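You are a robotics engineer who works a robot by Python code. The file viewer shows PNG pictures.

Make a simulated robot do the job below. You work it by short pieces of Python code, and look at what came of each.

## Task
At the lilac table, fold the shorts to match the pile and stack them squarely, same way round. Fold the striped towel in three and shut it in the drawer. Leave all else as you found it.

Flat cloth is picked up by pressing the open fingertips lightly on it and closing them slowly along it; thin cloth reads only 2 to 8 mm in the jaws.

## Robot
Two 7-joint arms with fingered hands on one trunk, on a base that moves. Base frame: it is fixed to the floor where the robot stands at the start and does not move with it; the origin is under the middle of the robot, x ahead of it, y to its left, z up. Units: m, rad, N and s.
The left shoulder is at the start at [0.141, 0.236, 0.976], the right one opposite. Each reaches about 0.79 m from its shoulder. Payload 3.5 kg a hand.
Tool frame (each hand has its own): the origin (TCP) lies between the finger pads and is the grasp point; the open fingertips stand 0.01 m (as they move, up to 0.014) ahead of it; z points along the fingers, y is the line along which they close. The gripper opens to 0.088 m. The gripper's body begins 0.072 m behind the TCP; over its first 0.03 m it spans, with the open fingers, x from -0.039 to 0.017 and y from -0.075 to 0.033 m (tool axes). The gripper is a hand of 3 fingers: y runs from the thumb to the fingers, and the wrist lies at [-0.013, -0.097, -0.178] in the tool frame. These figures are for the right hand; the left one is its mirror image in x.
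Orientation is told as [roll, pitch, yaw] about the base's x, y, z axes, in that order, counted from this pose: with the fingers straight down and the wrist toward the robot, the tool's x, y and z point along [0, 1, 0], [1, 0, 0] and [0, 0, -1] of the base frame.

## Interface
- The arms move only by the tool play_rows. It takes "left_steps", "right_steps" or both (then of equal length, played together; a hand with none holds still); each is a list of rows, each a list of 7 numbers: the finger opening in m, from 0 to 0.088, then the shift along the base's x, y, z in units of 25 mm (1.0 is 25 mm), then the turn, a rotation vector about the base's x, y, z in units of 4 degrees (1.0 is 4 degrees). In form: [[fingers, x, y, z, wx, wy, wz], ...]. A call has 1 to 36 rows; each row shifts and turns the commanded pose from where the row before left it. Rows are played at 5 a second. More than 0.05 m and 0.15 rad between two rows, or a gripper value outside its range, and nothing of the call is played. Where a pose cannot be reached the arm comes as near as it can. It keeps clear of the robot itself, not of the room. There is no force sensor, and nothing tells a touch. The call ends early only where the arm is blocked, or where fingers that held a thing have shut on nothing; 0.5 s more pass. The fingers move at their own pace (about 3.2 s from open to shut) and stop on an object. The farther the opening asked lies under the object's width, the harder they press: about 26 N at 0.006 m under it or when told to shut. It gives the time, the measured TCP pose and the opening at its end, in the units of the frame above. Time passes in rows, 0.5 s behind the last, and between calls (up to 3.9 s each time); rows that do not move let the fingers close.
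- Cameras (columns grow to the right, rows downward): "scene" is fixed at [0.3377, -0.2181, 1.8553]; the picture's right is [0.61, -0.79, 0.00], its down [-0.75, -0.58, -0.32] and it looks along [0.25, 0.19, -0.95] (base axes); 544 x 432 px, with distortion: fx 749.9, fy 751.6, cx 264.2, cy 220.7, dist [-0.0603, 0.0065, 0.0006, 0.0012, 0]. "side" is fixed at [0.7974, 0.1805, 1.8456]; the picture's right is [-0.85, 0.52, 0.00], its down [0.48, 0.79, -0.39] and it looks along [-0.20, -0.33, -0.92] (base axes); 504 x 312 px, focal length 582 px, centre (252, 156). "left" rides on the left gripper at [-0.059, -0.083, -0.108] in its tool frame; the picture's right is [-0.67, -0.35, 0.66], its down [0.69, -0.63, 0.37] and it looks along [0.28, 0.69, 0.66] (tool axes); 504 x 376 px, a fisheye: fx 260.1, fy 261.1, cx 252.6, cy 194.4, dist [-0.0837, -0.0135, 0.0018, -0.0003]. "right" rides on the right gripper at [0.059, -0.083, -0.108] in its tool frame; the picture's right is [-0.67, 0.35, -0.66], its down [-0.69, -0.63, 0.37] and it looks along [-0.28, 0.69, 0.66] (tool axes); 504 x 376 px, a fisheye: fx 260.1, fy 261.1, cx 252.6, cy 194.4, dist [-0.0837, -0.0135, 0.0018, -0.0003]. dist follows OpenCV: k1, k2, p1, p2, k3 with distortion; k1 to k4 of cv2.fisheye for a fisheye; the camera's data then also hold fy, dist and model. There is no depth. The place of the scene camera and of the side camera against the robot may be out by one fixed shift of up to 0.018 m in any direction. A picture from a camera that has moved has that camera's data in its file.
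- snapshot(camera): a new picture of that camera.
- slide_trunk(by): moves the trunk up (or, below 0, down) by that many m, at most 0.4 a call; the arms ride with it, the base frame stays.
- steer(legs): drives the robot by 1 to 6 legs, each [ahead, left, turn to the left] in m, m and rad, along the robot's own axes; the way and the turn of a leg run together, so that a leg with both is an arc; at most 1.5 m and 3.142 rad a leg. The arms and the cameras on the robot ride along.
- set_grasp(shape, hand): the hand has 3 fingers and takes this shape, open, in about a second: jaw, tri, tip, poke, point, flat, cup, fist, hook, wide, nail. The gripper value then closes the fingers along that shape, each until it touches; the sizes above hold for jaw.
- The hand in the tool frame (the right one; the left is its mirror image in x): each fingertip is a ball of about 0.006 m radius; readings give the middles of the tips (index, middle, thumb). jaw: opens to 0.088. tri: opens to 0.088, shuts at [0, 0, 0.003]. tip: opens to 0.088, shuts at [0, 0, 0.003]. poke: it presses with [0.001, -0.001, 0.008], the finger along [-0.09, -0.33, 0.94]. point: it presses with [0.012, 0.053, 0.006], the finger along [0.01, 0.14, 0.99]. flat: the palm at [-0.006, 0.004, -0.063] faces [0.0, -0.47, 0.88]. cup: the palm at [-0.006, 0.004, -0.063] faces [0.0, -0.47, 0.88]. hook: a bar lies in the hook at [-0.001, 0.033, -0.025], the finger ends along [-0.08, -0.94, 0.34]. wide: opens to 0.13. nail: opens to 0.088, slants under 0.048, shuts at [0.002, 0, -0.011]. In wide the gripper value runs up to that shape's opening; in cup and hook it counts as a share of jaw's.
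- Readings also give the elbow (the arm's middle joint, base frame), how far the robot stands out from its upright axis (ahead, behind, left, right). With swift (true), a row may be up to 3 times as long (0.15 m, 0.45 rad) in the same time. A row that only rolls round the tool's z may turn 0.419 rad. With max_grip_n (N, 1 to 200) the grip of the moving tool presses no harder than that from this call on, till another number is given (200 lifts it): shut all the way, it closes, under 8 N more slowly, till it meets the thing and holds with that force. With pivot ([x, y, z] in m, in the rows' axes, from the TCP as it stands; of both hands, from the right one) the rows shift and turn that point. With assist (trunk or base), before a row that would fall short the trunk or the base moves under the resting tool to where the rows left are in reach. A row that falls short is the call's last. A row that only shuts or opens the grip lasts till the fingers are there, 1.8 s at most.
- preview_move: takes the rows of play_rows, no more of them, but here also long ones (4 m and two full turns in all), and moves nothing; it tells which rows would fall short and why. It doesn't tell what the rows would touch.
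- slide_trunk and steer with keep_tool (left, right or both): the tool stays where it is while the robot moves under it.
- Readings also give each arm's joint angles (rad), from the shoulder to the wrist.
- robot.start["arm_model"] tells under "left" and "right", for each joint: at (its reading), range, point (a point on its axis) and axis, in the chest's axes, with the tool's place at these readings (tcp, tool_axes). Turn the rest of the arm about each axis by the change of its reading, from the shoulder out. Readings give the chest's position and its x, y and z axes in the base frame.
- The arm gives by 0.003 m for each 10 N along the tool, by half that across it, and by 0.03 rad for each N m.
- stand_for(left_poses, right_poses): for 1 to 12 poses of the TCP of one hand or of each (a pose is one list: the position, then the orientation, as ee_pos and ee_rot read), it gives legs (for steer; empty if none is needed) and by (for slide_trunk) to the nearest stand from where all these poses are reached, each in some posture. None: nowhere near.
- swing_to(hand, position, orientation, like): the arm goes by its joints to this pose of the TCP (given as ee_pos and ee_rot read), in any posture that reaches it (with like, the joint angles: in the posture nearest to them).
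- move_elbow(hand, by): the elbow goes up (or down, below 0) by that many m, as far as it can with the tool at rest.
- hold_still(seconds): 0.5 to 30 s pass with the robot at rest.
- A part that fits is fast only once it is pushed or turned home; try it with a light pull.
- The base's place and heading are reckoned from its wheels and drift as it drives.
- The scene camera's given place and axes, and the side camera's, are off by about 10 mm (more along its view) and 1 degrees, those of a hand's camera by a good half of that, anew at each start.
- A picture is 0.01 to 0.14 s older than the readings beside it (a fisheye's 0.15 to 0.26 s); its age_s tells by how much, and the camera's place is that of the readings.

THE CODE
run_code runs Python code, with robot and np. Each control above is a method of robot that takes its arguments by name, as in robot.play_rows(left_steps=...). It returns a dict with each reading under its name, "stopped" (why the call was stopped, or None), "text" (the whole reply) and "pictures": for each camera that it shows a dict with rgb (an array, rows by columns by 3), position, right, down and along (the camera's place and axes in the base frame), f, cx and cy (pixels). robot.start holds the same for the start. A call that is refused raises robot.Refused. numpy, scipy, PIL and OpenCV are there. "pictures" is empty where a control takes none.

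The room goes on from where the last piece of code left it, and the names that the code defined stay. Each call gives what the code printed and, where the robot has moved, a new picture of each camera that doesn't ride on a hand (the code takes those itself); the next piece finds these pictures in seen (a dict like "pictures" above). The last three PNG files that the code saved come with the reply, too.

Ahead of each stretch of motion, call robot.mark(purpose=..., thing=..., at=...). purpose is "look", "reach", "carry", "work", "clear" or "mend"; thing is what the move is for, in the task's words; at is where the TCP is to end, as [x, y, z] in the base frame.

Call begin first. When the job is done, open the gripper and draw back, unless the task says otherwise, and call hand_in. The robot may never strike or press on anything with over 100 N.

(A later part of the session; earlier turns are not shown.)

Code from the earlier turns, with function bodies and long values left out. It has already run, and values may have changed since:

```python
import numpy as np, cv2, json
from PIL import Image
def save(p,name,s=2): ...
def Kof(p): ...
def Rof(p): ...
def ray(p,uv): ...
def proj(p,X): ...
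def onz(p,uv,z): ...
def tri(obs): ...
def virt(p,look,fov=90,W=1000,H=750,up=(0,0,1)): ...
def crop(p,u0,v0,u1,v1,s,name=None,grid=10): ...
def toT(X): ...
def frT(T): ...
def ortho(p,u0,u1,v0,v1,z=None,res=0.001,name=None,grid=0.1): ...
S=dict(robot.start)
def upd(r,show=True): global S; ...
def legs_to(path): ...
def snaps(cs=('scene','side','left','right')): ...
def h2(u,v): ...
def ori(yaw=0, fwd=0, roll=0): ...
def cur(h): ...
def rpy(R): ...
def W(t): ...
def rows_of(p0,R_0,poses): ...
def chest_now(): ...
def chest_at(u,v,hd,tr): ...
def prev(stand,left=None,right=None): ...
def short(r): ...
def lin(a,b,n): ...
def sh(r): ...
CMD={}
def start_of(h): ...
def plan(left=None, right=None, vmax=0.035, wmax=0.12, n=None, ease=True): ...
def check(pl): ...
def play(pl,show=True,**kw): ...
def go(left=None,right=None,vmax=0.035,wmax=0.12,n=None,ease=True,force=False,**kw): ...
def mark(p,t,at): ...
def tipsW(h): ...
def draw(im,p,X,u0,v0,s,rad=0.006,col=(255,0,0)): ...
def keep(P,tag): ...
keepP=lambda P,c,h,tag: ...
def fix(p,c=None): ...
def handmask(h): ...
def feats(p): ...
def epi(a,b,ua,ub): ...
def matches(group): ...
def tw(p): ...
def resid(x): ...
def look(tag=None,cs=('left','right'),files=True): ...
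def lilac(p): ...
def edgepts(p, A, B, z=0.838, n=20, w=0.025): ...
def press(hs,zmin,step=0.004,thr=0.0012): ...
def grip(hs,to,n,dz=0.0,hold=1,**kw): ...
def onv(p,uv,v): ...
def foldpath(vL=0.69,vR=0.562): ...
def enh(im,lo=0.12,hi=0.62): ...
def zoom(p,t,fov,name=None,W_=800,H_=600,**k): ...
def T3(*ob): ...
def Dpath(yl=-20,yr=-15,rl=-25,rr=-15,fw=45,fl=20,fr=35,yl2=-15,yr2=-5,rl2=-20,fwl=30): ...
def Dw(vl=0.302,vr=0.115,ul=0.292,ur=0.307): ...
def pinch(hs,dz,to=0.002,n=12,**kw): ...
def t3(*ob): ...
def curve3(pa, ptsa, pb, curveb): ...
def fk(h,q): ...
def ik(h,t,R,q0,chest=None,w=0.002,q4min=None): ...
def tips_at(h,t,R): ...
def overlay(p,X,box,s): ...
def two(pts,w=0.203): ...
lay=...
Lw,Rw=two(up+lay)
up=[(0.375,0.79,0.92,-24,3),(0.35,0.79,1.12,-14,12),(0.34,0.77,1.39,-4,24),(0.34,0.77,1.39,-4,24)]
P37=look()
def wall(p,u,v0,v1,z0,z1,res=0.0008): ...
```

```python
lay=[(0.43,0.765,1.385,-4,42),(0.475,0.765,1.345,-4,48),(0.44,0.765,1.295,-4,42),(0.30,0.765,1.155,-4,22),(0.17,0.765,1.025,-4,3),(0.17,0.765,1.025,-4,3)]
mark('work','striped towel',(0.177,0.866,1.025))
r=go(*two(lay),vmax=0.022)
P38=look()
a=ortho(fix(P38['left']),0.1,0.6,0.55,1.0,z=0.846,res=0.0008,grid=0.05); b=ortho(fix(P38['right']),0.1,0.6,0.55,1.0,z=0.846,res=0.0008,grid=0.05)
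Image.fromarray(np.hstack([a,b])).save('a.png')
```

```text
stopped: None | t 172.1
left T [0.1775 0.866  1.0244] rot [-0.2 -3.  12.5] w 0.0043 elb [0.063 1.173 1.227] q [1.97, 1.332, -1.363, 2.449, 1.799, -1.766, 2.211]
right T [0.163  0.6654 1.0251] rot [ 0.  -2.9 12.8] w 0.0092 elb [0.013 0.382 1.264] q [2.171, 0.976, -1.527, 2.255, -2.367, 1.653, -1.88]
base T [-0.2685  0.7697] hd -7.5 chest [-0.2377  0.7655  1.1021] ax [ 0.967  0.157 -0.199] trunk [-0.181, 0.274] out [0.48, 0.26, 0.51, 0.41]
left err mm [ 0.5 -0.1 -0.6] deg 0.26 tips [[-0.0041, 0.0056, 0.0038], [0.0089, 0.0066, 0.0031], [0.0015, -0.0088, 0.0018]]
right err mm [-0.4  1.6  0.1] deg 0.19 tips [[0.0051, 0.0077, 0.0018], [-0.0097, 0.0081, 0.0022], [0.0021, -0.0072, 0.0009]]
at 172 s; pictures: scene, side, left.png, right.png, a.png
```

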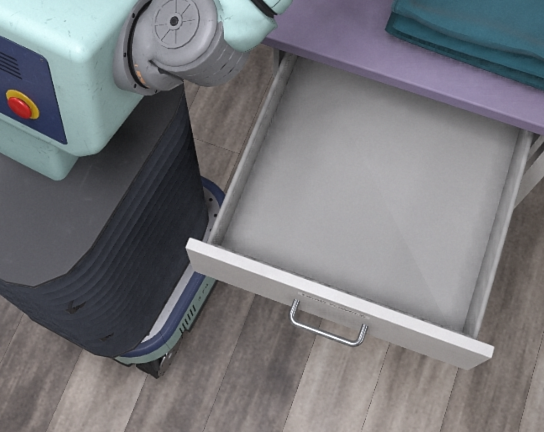

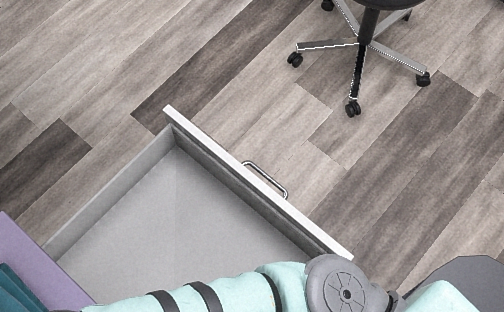

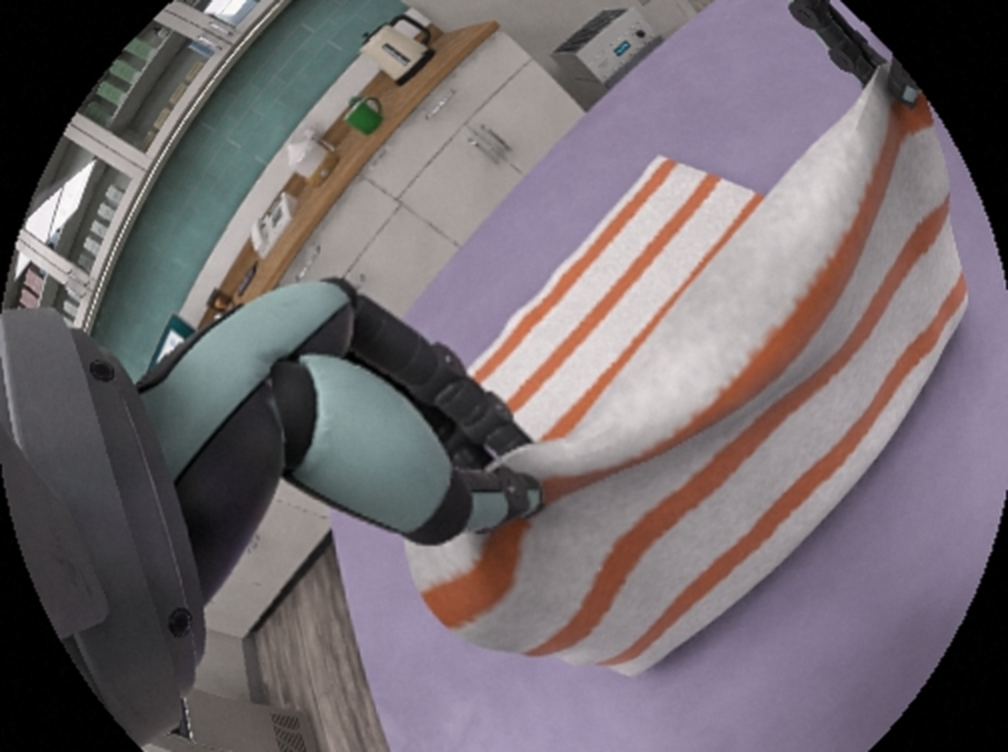

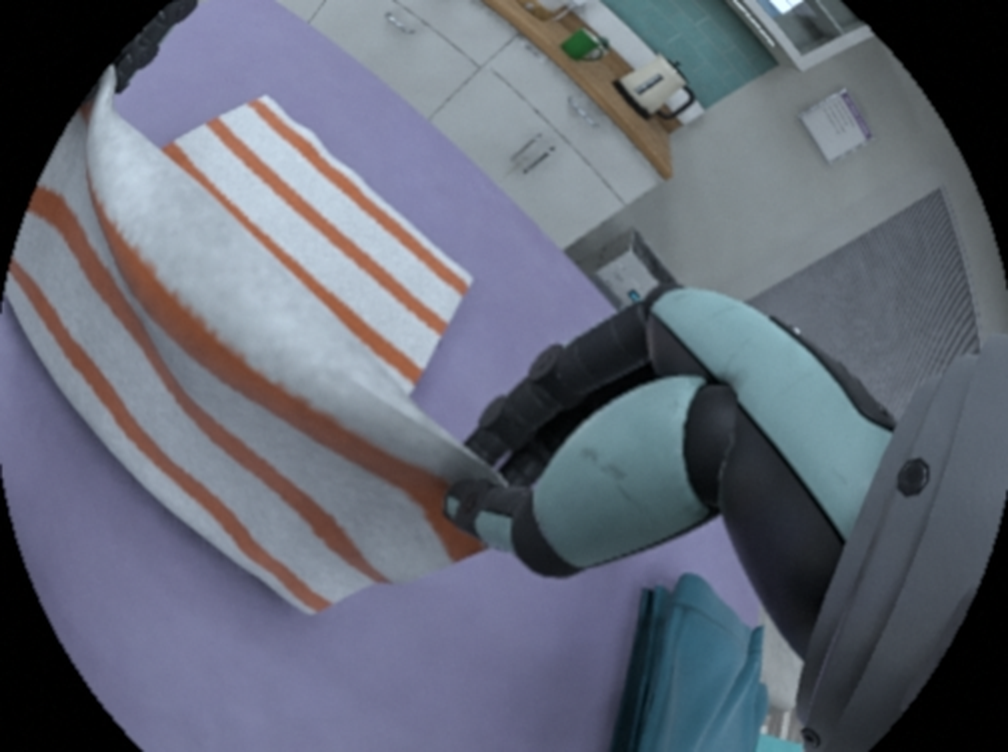

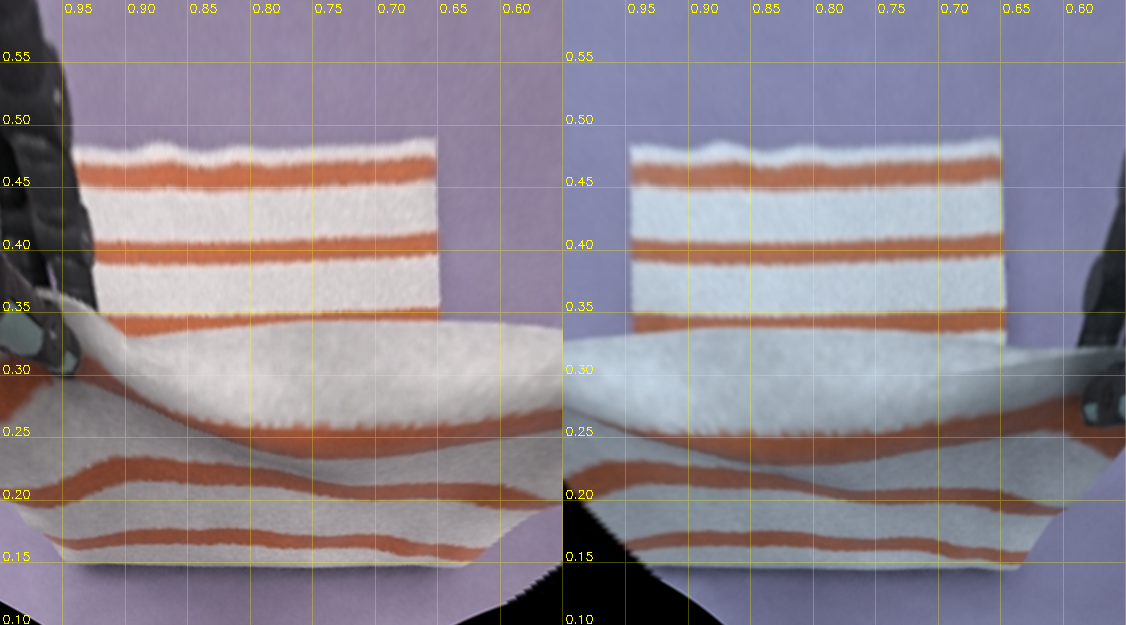

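```python
fb=[(0.195,0.767,0.975,-2,0),(0.232,0.769,0.915,0,0),(0.256,0.769,0.866,1,0),(0.256,0.769,0.866,1,0)]
mark('work','striped towel',(0.254,0.871,0.866))
r=go(*two(fb,w=0.204),vmax=0.018)
P39=look()
a=ortho(fix(P39['left']),0.08,0.55,0.58,1.02,z=0.85,res=0.0008,grid=0.05); b=ortho(fix(P39['right']),0.08,0.55,0.58,1.02,z=0.85,res=0.0008,grid=0.05)
Image.fromarray(np.hstack([a,b])).save('a.png')
```

```text
stopped: None | t 175.3
left T [0.2541 0.8706 0.866 ] rot [ 0.   0.3 17.6] w 0.0043 elb [0.105 1.153 1.126] q [1.564, 1.136, -1.491, 2.159, 1.283, -1.576, 2.159]
right T [0.258  0.6688 0.8662] rot [ 0.   0.2 17.5] w 0.0092 elb [0.065 0.403 1.151] q [1.805, 0.768, -1.667, 1.874, -2.595, 1.318, -1.908]
base T [-0.2685  0.7697] hd -7.5 chest [-0.237   0.7654  1.1018] ax [ 0.967  0.157 -0.2  ] trunk [-0.181, 0.274] out [0.58, 0.26, 0.5, 0.38]
left err mm [ 0.  -0.4  0. ] deg 0.29 tips [[-0.0041, 0.0056, 0.0038], [0.0089, 0.0066, 0.0031], [0.0005, -0.0083, 0.0019]]
right err mm [-0.3  1.7  0.2] deg 0.21 tips [[0.0051, 0.0077, 0.0018], [-0.0097, 0.0081, 0.0022], [0.0021, -0.0072, 0.0009]]
at 175 s; pictures: scene, side, left.png, right.png, a.png
```

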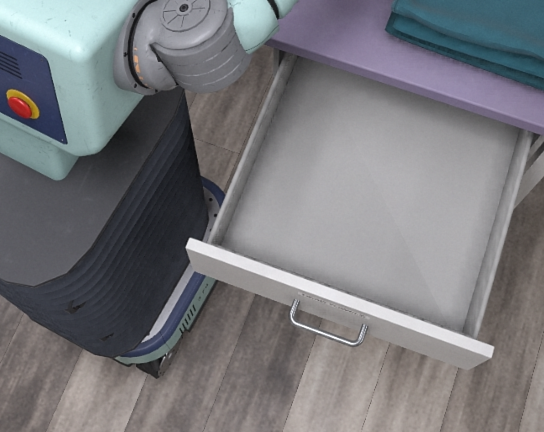

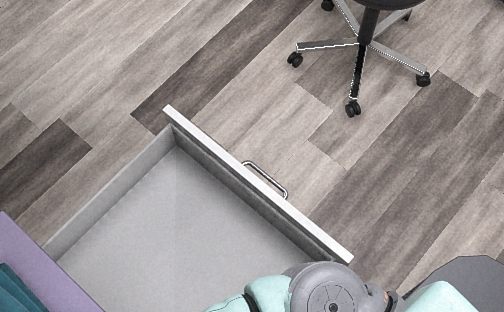

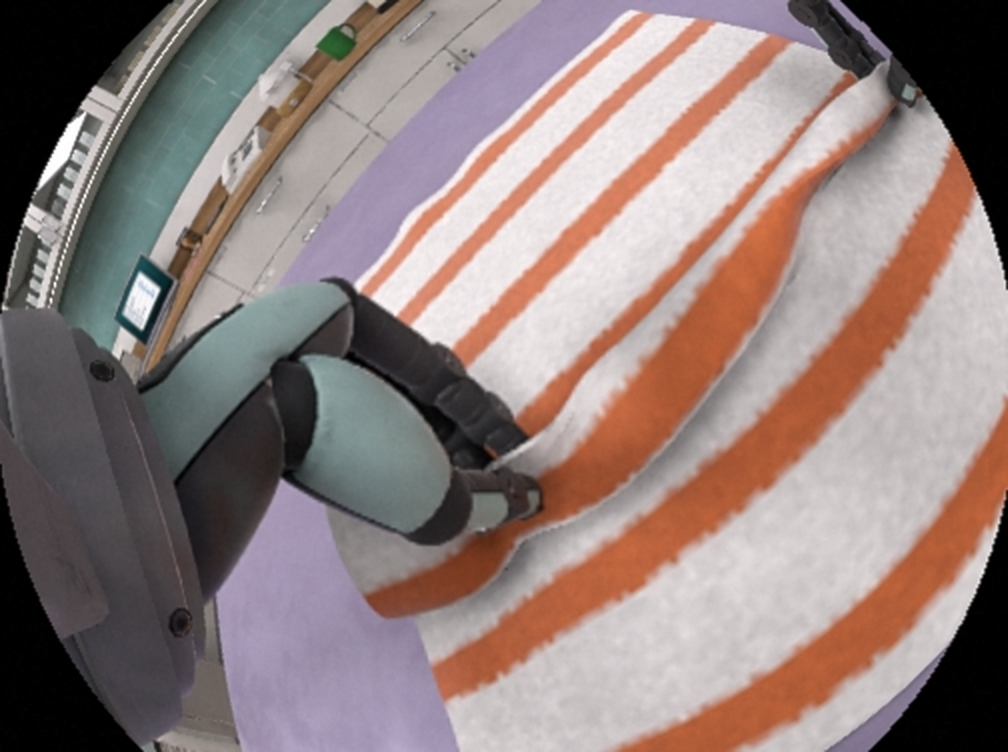

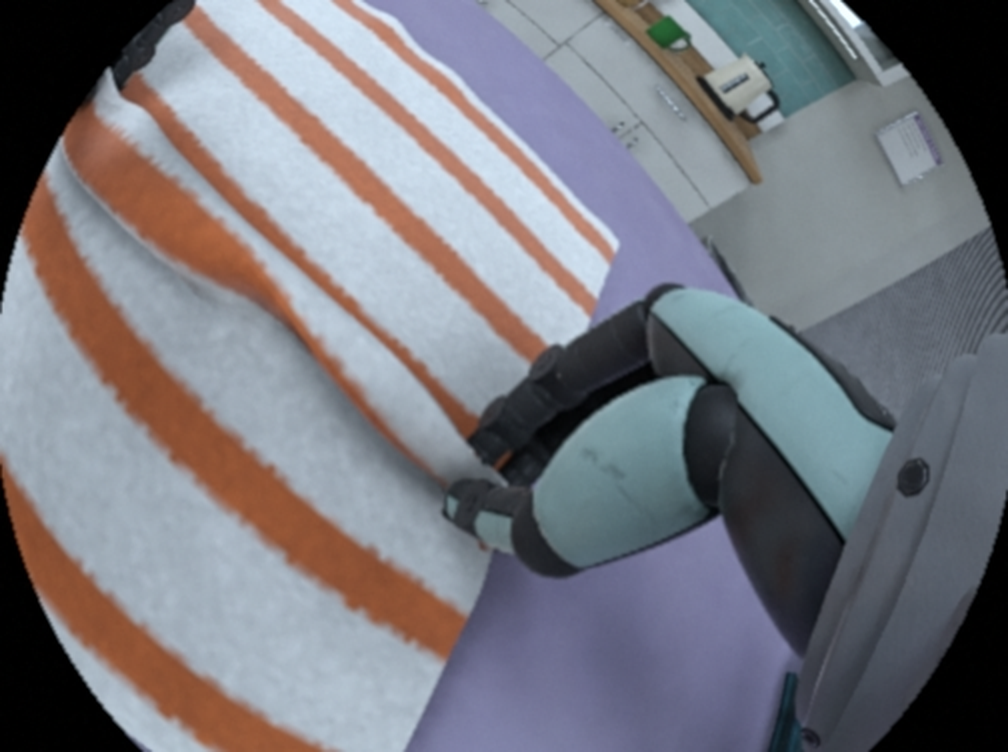

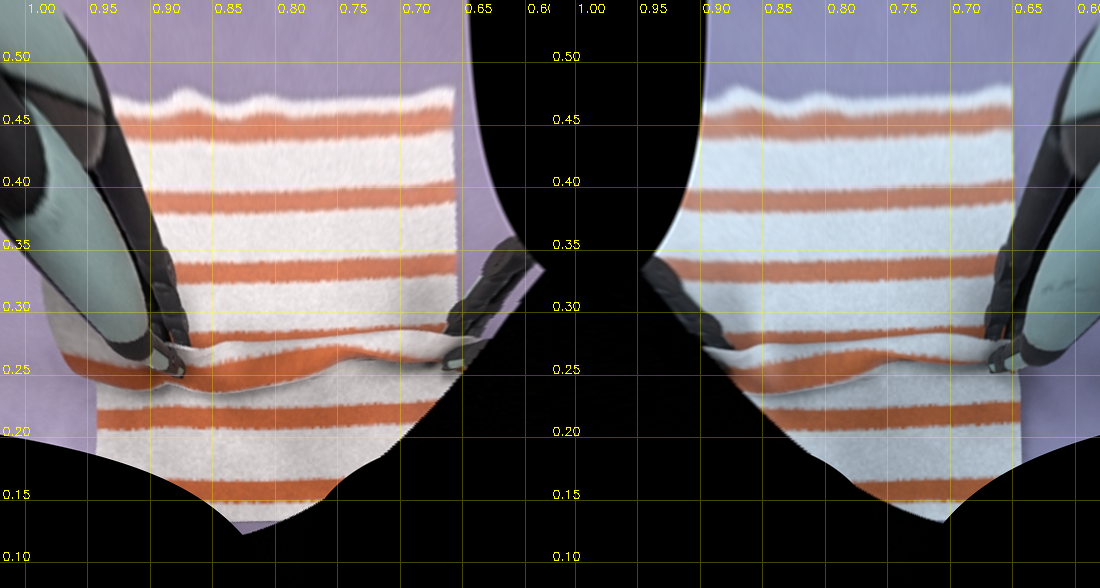

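```python
mark('clear','striped towel',(0.30,0.88,0.94))
r=go(left=[((0.264,0.871,0.862),None,0.008),((0.268,0.871,0.862),None,0.034),(None,None,0.036)],right=[((0.266,0.667,0.862),None,0.008),((0.268,0.667,0.862),None,0.034),(None,None,0.036)],n=6,ease=False,show=False)
r=go(left=[((0.275,0.872,0.895),None,0.04),((0.35,0.85,0.945),ori(-4),0.042)],right=[((0.275,0.667,0.895),None,0.04),((0.33,0.60,0.945),ori(-4),0.042)],show=False)
mark('reach','striped towel',(0.47,0.922,0.90))
r=upd(robot.steer(legs=legs_to([(-0.262,0.795,1)]))); CMD.clear()
P40=look()
a=ortho(fix(P40['left']),0.15,0.55,0.58,1.02,z=0.846,res=0.0008,grid=0.05); b=ortho(fix(P40['right']),0.15,0.55,0.58,1.02,z=0.846,res=0.0008,grid=0.05)
Image.fromarray(np.hstack([a,b])).save('a.png')
```

```text
stopped: None | t 181.6
left T [0.3372 0.9679 0.9449] rot [ 0.1  0.2 21.1] w 0.0409 elb [0.068 1.204 1.155] q [1.71, 1.061, -1.396, 1.772, 1.499, -1.44, 1.684]
right T [0.3552 0.7201 0.9458] rot [-0.2  0.  21.5] w 0.0409 elb [0.109 0.459 1.185] q [1.897, 0.887, -1.604, 1.642, -2.309, 1.26, -2.22]
base T [-0.2638  0.7953] hd 1.6 chest [-0.2294  0.796   1.1005] ax [ 0.932  0.301 -0.202] trunk [-0.18, 0.274] out [0.67, 0.26, 0.47, 0.42]
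at 182 s; pictures: scene, side, left.png, right.png, a.png
```

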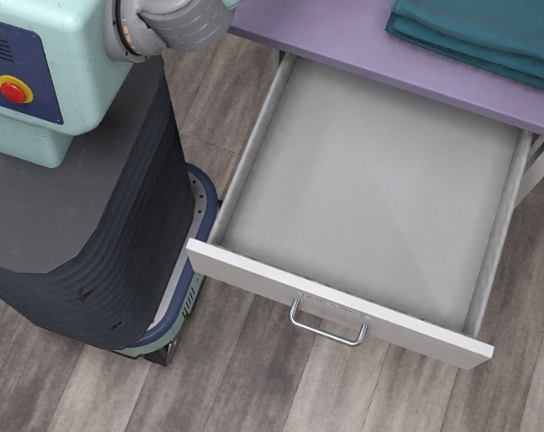

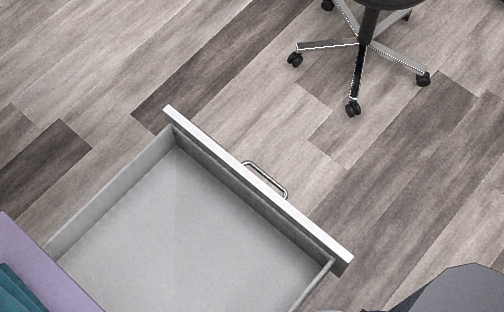

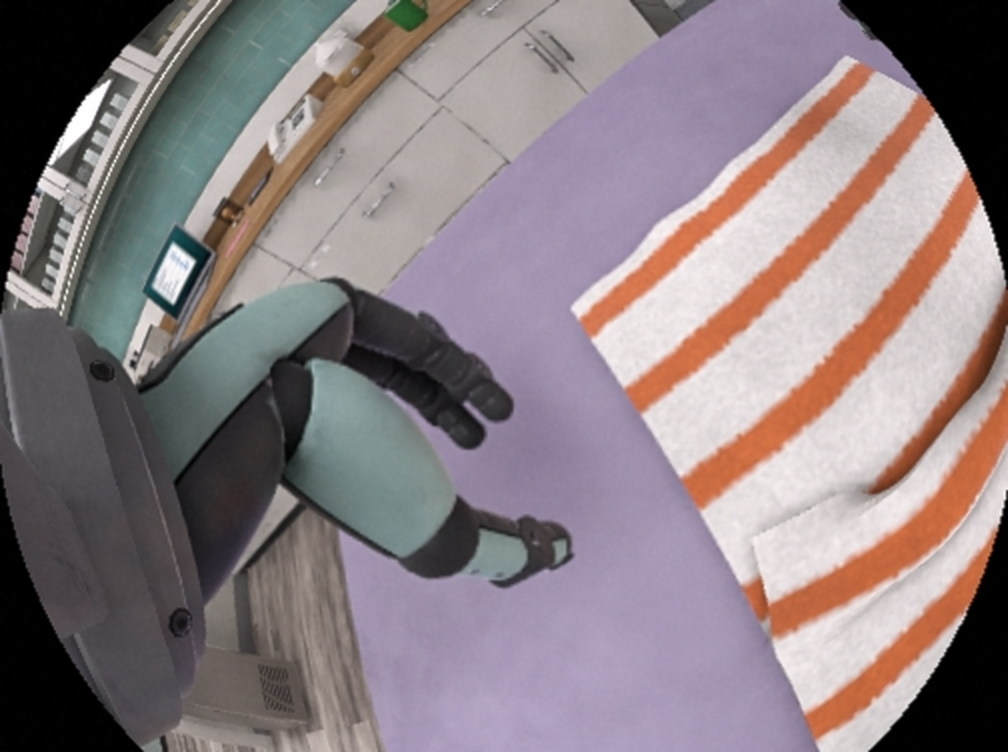

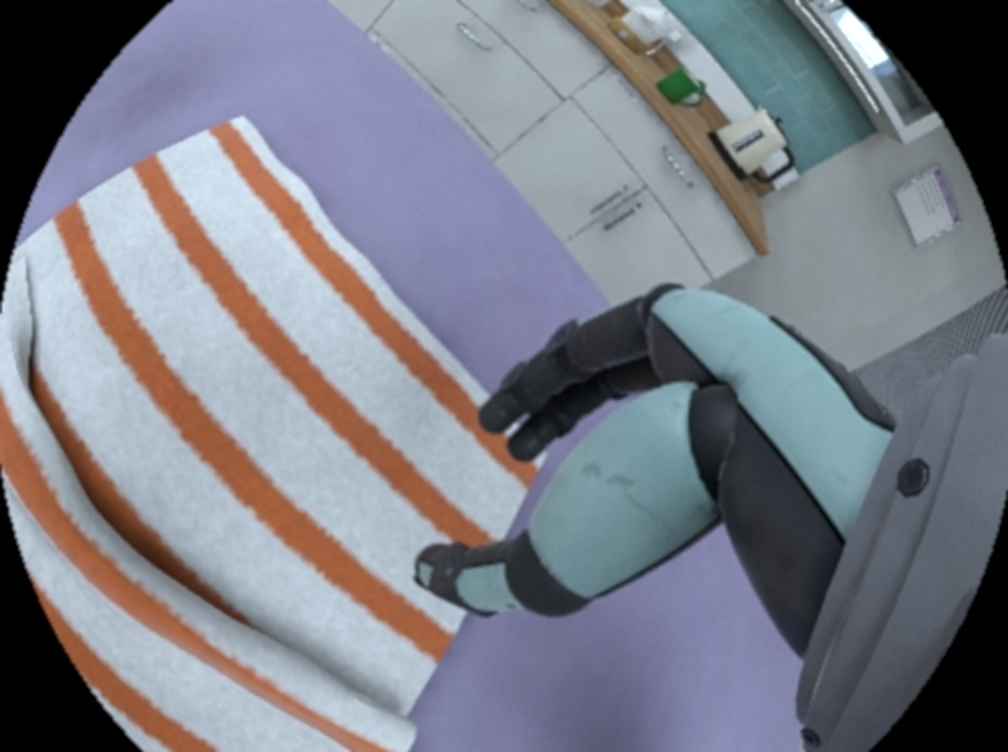

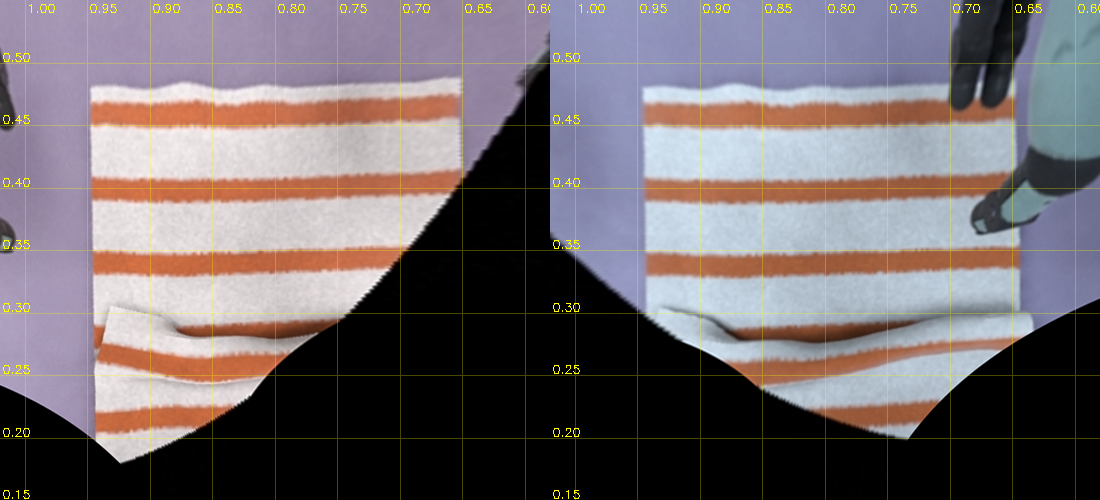

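```python
mark('reach','striped towel',(0.470,0.925,0.85))
r=go(left=[((0.45,0.932,0.905),ori(1),0.042),((0.470,0.925,0.868),None,None),((0.470,0.925,0.85),None,None)],right=[((0.458,0.68,0.905),ori(1),0.042),((0.478,0.673,0.868),None,None),((0.478,0.673,0.85),None,None)],vmax=0.025)
if r:
    mark('work','striped towel',(0.470,0.925,0.85))
    r=grip(['left','right'],0.0,9,max_grip_n=10)
P41=look()
```

```text
stopped: None | t 184.1
left T [0.47   0.924  0.8515] rot [ 0.   0.2 17.5] w 0.0409 elb [0.12  1.072 1.074] q [1.593, 0.525, -1.339, 0.831, 1.398, -1.087, 1.094]
right T [0.4781 0.672  0.8521] rot [ 0.3 -0.1 17.9] w 0.0409 elb [0.133 0.52  1.097] q [1.665, 0.597, -1.564, 0.864, -2.108, 0.956, -2.571]
base T [-0.2638  0.7952] hd 1.6 chest [-0.2303  0.7952  1.1008] ax [ 0.932  0.301 -0.201] trunk [-0.18, 0.274] out [0.79, 0.26, 0.34, 0.36]
left err mm [ 0.3 -0.9  1.5] deg 0.21 tips [[-0.0051, 0.0253, 0.0028], [0.01, 0.0261, 0.0039], [0.0005, -0.0263, 0.0031]]
right err mm [ 0.4 -0.9  2.1] deg 0.41 tips [[0.0057, 0.0263, 0.0026], [-0.0086, 0.0255, 0.0034], [-0.0006, -0.0269, 0.0016]]
stopped: None | t 188.4
left T [0.47   0.9251 0.8501] rot [ 0.   0.1 17.5] w 0.0119 elb [0.121 1.073 1.074] q [1.59, 0.531, -1.339, 0.836, 1.395, -1.084, 1.098]
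right T [0.4788 0.6717 0.8524] rot [ 0.3 -0.2 17.9] w 0.0109 elb [0.133 0.52  1.097] q [1.667, 0.599, -1.564, 0.866, -2.11, 0.955, -2.567]
base T [-0.2638  0.7952] hd 1.6 chest [-0.23    0.7951  1.1006] ax [ 0.932  0.301 -0.201] trunk [-0.18, 0.274] out [0.78, 0.26, 0.34, 0.36]
left err mm [-0.   0.1  0.1] deg 0.17 tips [[-0.0054, 0.0077, 0.0024], [0.0088, 0.009, 0.0022], [-0.0012, -0.0053, 0.0001]]
right err mm [ 1.1 -1.   2.4] deg 0.46 tips [[0.0063, 0.0099, 0.0026], [-0.0087, 0.0094, 0.0028], [0.0011, -0.0091, 0.0009]]
at 188 s; pictures: scene, side, left.png, right.png
```

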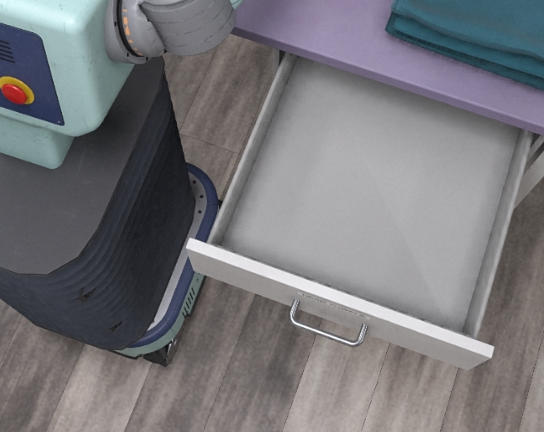

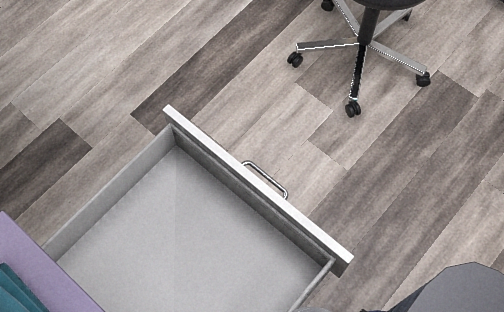

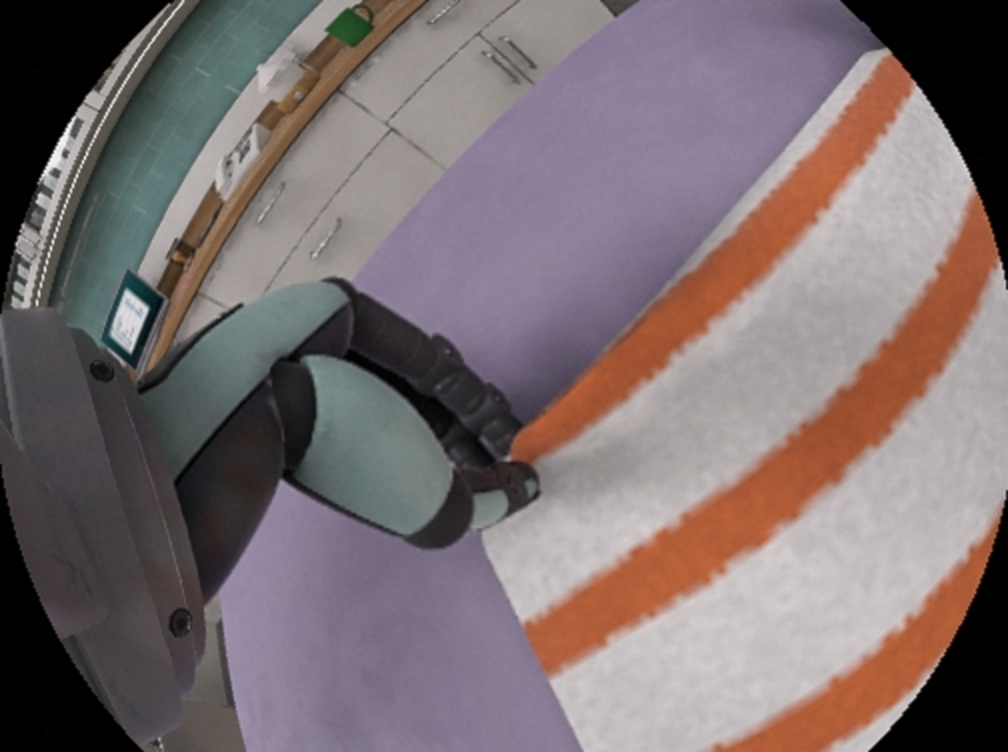

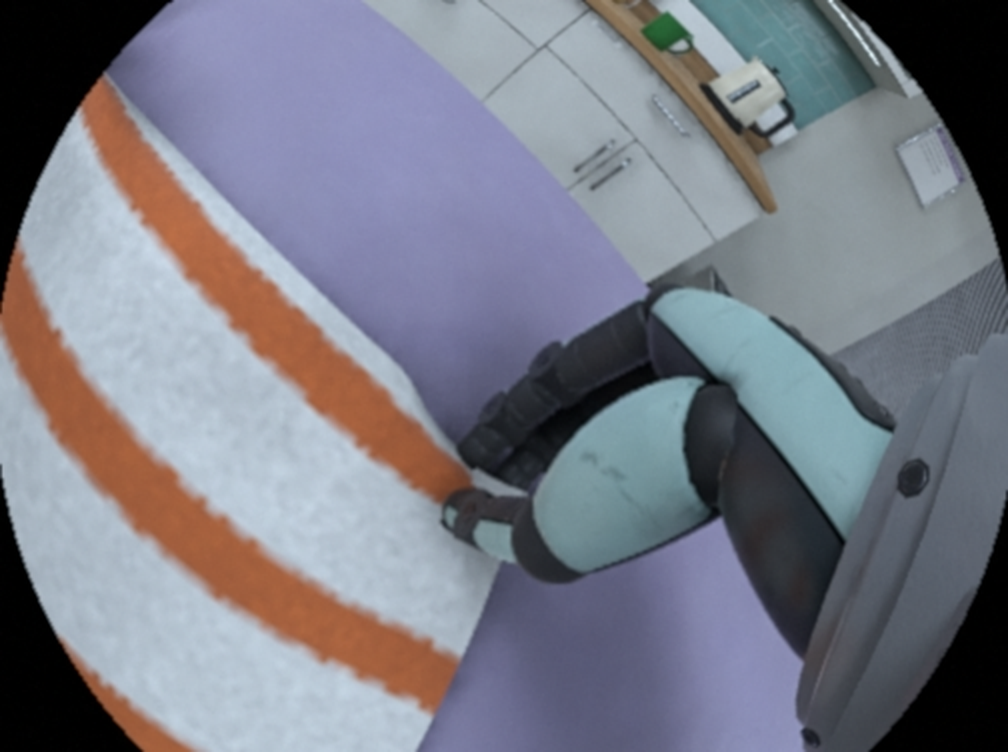

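```python
a=ortho(fix(P41['left']),0.3,0.55,0.62,1.0,z=0.845,res=0.0007,grid=0.02); b=ortho(fix(P41['right']),0.3,0.55,0.62,1.0,z=0.845,res=0.0007,grid=0.02)
Image.fromarray(np.hstack([a,b])).save('a.png')
```

```text
at 188 s; pictures: a.png
```

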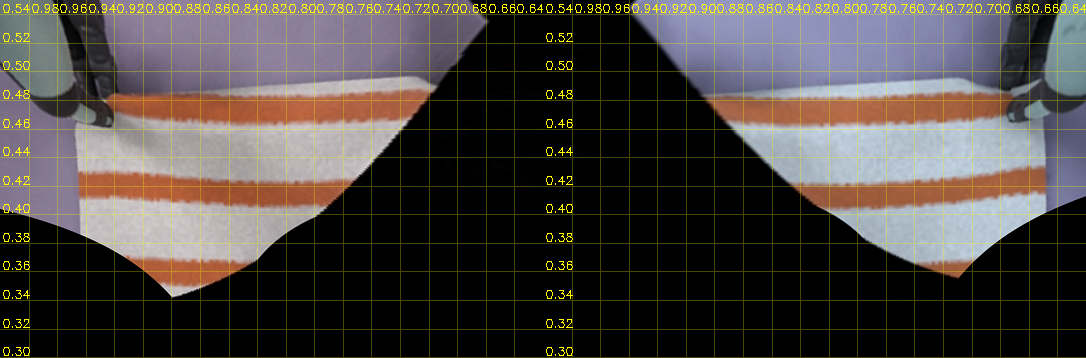

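```python
def two2(pts,vl=0.924,vr=0.673,du=0.004):
    return [((u-du,vl,z),ori(1,f),None) for u,z,f in pts],[((u+du,vr,z),ori(1,f),None) for u,z,f in pts]
f2=[(0.466,0.88,3),(0.42,0.945,12),(0.335,0.985,22),(0.25,0.955,30),(0.205,0.90,33),(0.195,0.878,33),(0.195,0.878,33)]
Lw,Rw=two2(f2)
for h,ws in(('left',Lw),('right',Rw)):
    q=np.array(S[h+'_joint angles'])
    for t,R,_ in ws[:-1]:
        q,e,pts=ik(h,t,R,q)
    print(h,q.round(2),round(e,4),pts[3].round(2))
mark('work','striped towel',(0.191,0.924,0.878))
r=go(Lw,Rw,vmax=0.02)
P42=look()
a=ortho(fix(P42['left']),0.08,0.42,0.62,1.0,z=0.855,res=0.0007,grid=0.02); b=ortho(fix(P42['right']),0.08,0.42,0.62,1.0,z=0.855,res=0.0007,grid=0.02)
Image.fromarray(np.hstack([a,b])).save('a.png')
```

```text
left [ 1.22  0.95 -1.47  2.46  0.61 -2.17  2.51] 0.0 [0.05 1.22 1.02]
right [ 2.54  0.06 -2.54  2.36 -2.83  1.61 -0.44] 0.0437 [0.04 0.72 1.27]
NOT PLAYED {'right hand would fall short': 'row 13, 14, 15, 16, 17, 18, 19, 20, 21 (row 13: joint 5 at its end (1 is at the shoulder); short by 0.01 m and 0.017 rad; another posture of the arm reaches the last pose; with assist the robot looks for a place from which the rows are in reach)'}
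at 188 s; pictures: scene, side, left.png, right.png, a.png
```

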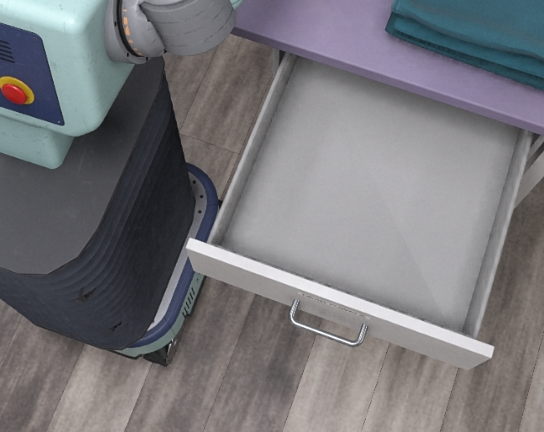

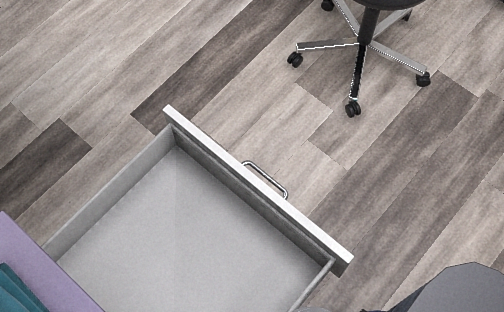

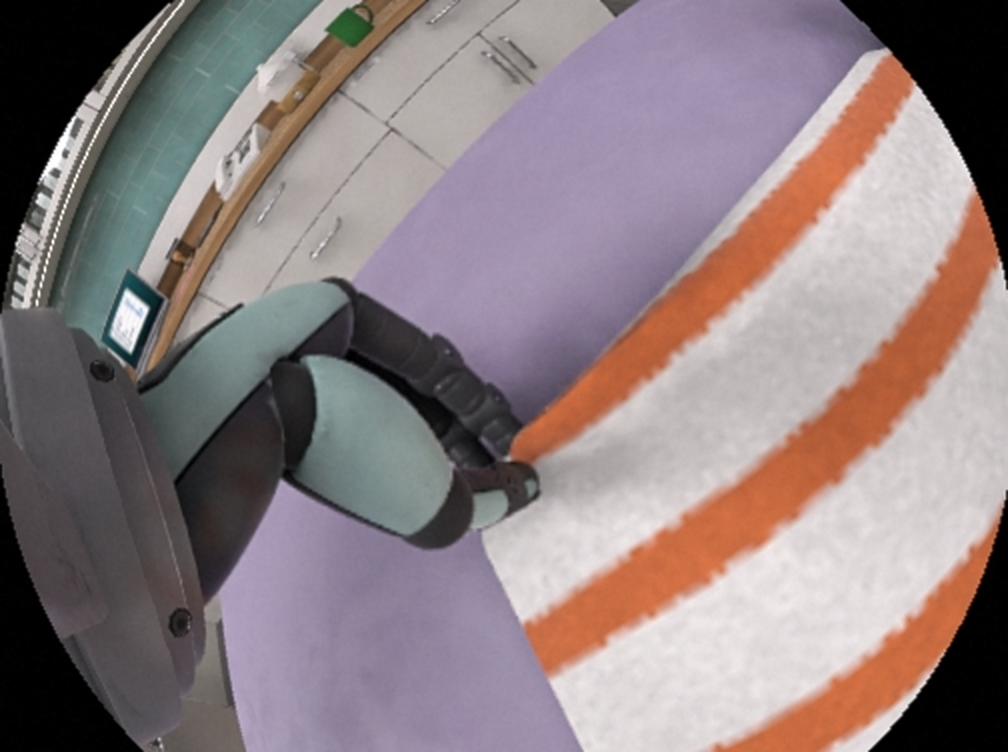

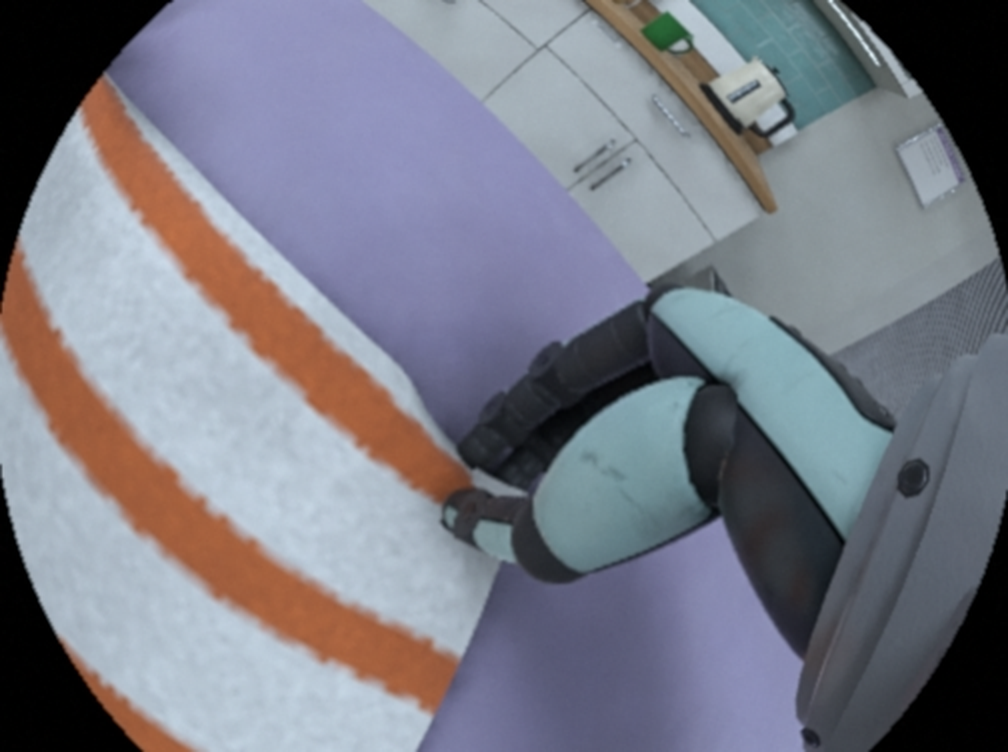

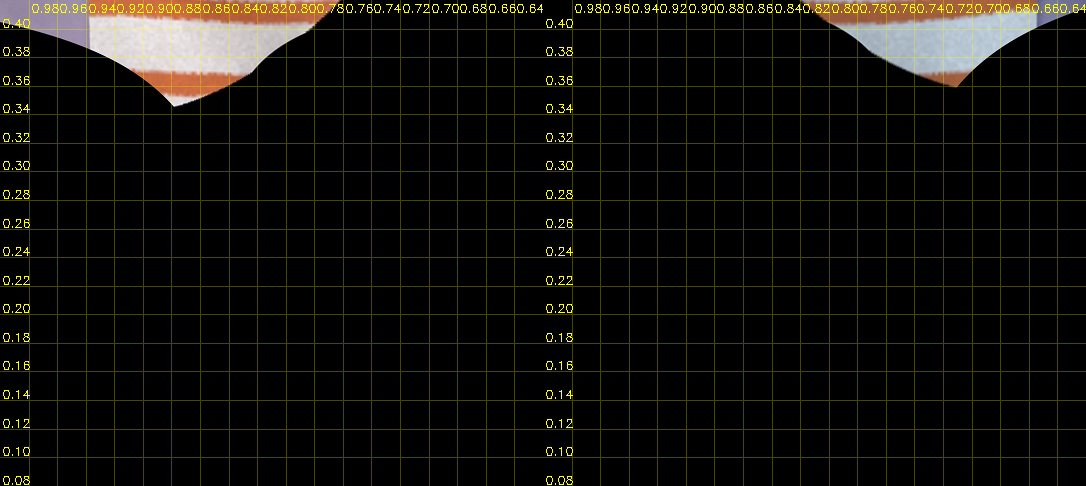

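```python
def fold2(fl,fr,rr_,yr=1):
    s=[0.1,0.35,0.65,0.9,1,1,1]
    pts=[(0.466,0.88),(0.42,0.945),(0.335,0.985),(0.25,0.955),(0.205,0.90),(0.195,0.876),(0.195,0.876)]
    return [((u-0.004,0.924,z),ori(1,fl*k),None) for (u,z),k in zip(pts,s)],[((u+0.004,0.673,z),ori(1+(yr-1)*k,fr*k,rr_*k),None) for (u,z),k in zip(pts,s)]
for a in[(25,25,0),(20,20,0),(15,15,0),(10,10,0),(25,25,12),(20,20,12),(25,25,0,12),(20,20,10,10)]:
    print(a,{k:v[:90] for k,v in check(plan(*fold2(*a),vmax=0.02)).items()})
```

```text
(25, 25, 0) {'right hand would fall short': 'row 15, 16, 17, 18, 19, 20, 21 (row 15: joint 5 at its end (1 is at the shoulder); short b'}
(20, 20, 0) {'right hand would fall short': 'row 17, 18, 19, 20, 21 (row 17: joint 5 at its end (1 is at the shoulder); short by 0.017 '}
(15, 15, 0) {'right hand would fall short': 'row 18, 19, 20, 21 (row 18: joint 5 at its end (1 is at the shoulder); short by 0.005 m an'}
(10, 10, 0) {'right hand would fall short': 'row 20, 21 (row 20: joint 5 at its end (1 is at the shoulder); short by 0.011 m and 0.0 ra'}
(25, 25, 12) {'right hand would fall short': 'row 14, 15, 16, 17, 18, 19, 20, 21 (row 14: joint 5 at its end (1 is at the shoulder); sho'}
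(20, 20, 12) {'right hand would fall short': 'row 16, 17, 18, 19, 20, 21 (row 16: joint 5 at its end (1 is at the shoulder); short by 0.'}
(25, 25, 0, 12) {'right hand would fall short': 'row 15, 16, 17, 18, 19, 20, 21 (row 15: joint 5 at its end (1 is at the shoulder); short b'}
(20, 20, 10, 10) {'right hand would fall short': 'row 16, 17, 18, 19, 20, 21 (row 16: joint 5 at its end (1 is at the shoulder); short by 0.'}
at 188 s; pictures: scene, side
```

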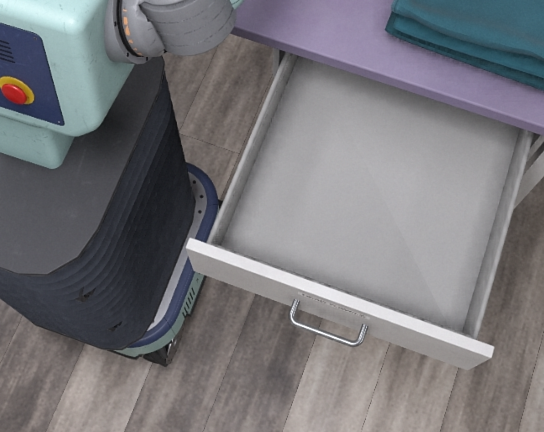

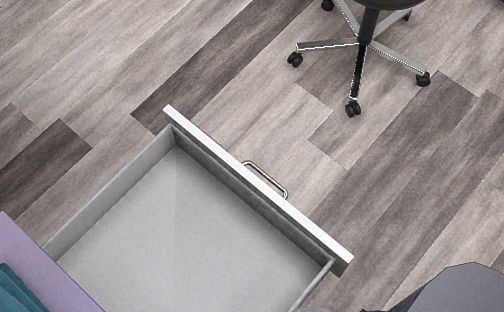

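```python
for a in[(25,25,-15),(25,25,-25),(20,20,-15),(20,20,-15,-12),(25,25,-20,-15),(20,15,-15),(20,5,0),(25,20,-10,25),(25,25,10,35)]:
    print(a,{k:v[:60] for k,v in check(plan(*fold2(*a),vmax=0.02)).items()})
```

```text
(25, 25, -15) {}
(25, 25, -25) {}
(20, 20, -15) {}
(20, 20, -15, -12) {}
(25, 25, -20, -15) {}
(20, 15, -15) {}
(20, 5, 0) {}
(25, 20, -10, 25) {'right hand would fall short': 'row 16, 17, 18, 19, 20, 21 (row 16: joint 5 at its end (1 is'}
(25, 25, 10, 35) {}
at 188 s; pictures: scene, side
```

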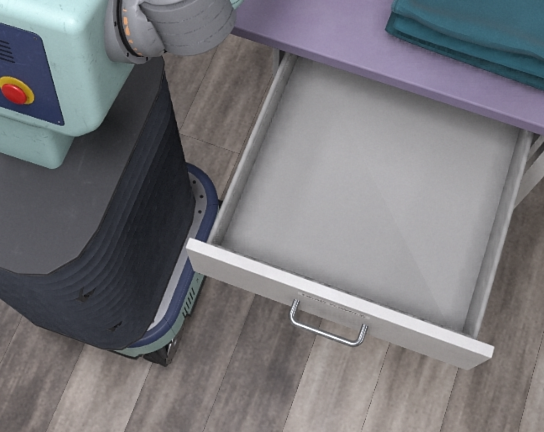

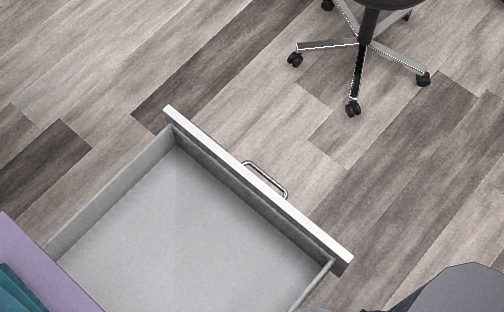

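```python
r=go(*fold2(25,25,-15),vmax=0.02)
P42=look()
a=ortho(fix(P42['left']),0.08,0.42,0.62,1.0,z=0.852,res=0.0007,grid=0.02); b=ortho(fix(P42['right']),0.08,0.42,0.62,1.0,z=0.852,res=0.0007,grid=0.02)
Image.fromarray(np.hstack([a,b])).save('a.png')
```

```text
stopped: None | t 194.0
left T [0.1913 0.9246 0.8763] rot [  0.3 -25.   17.3] w 0.0083 elb [0.067 1.206 1.078] q [1.452, 0.983, -1.604, 2.464, 0.84, -2.084, 2.613]
right T [0.199  0.6732 0.8772] rot [-14.8 -25.   17.5] w 0.0092 elb [0.064 0.676 1.281] q [2.482, 0.22, -2.539, 2.36, -2.861, 1.562, -0.723]
base T [-0.2638  0.7952] hd 1.6 chest [-0.2308  0.7962  1.1012] ax [ 0.932  0.301 -0.2  ] trunk [-0.18, 0.274] out [0.49, 0.26, 0.48, 0.3]
left err mm [0.1 0.6 0.3] deg 0.31 tips [[-0.0048, 0.0076, 0.0029], [0.0088, 0.0082, 0.003], [-0.0012, -0.0053, 0.0001]]
right err mm [-0.   0.2  1.2] deg 0.2 tips [[0.0047, 0.009, 0.0029], [-0.009, 0.0071, 0.0015], [0.0003, -0.0061, 0.0011]]
at 194 s; pictures: scene, side, left.png, right.png, a.png
```

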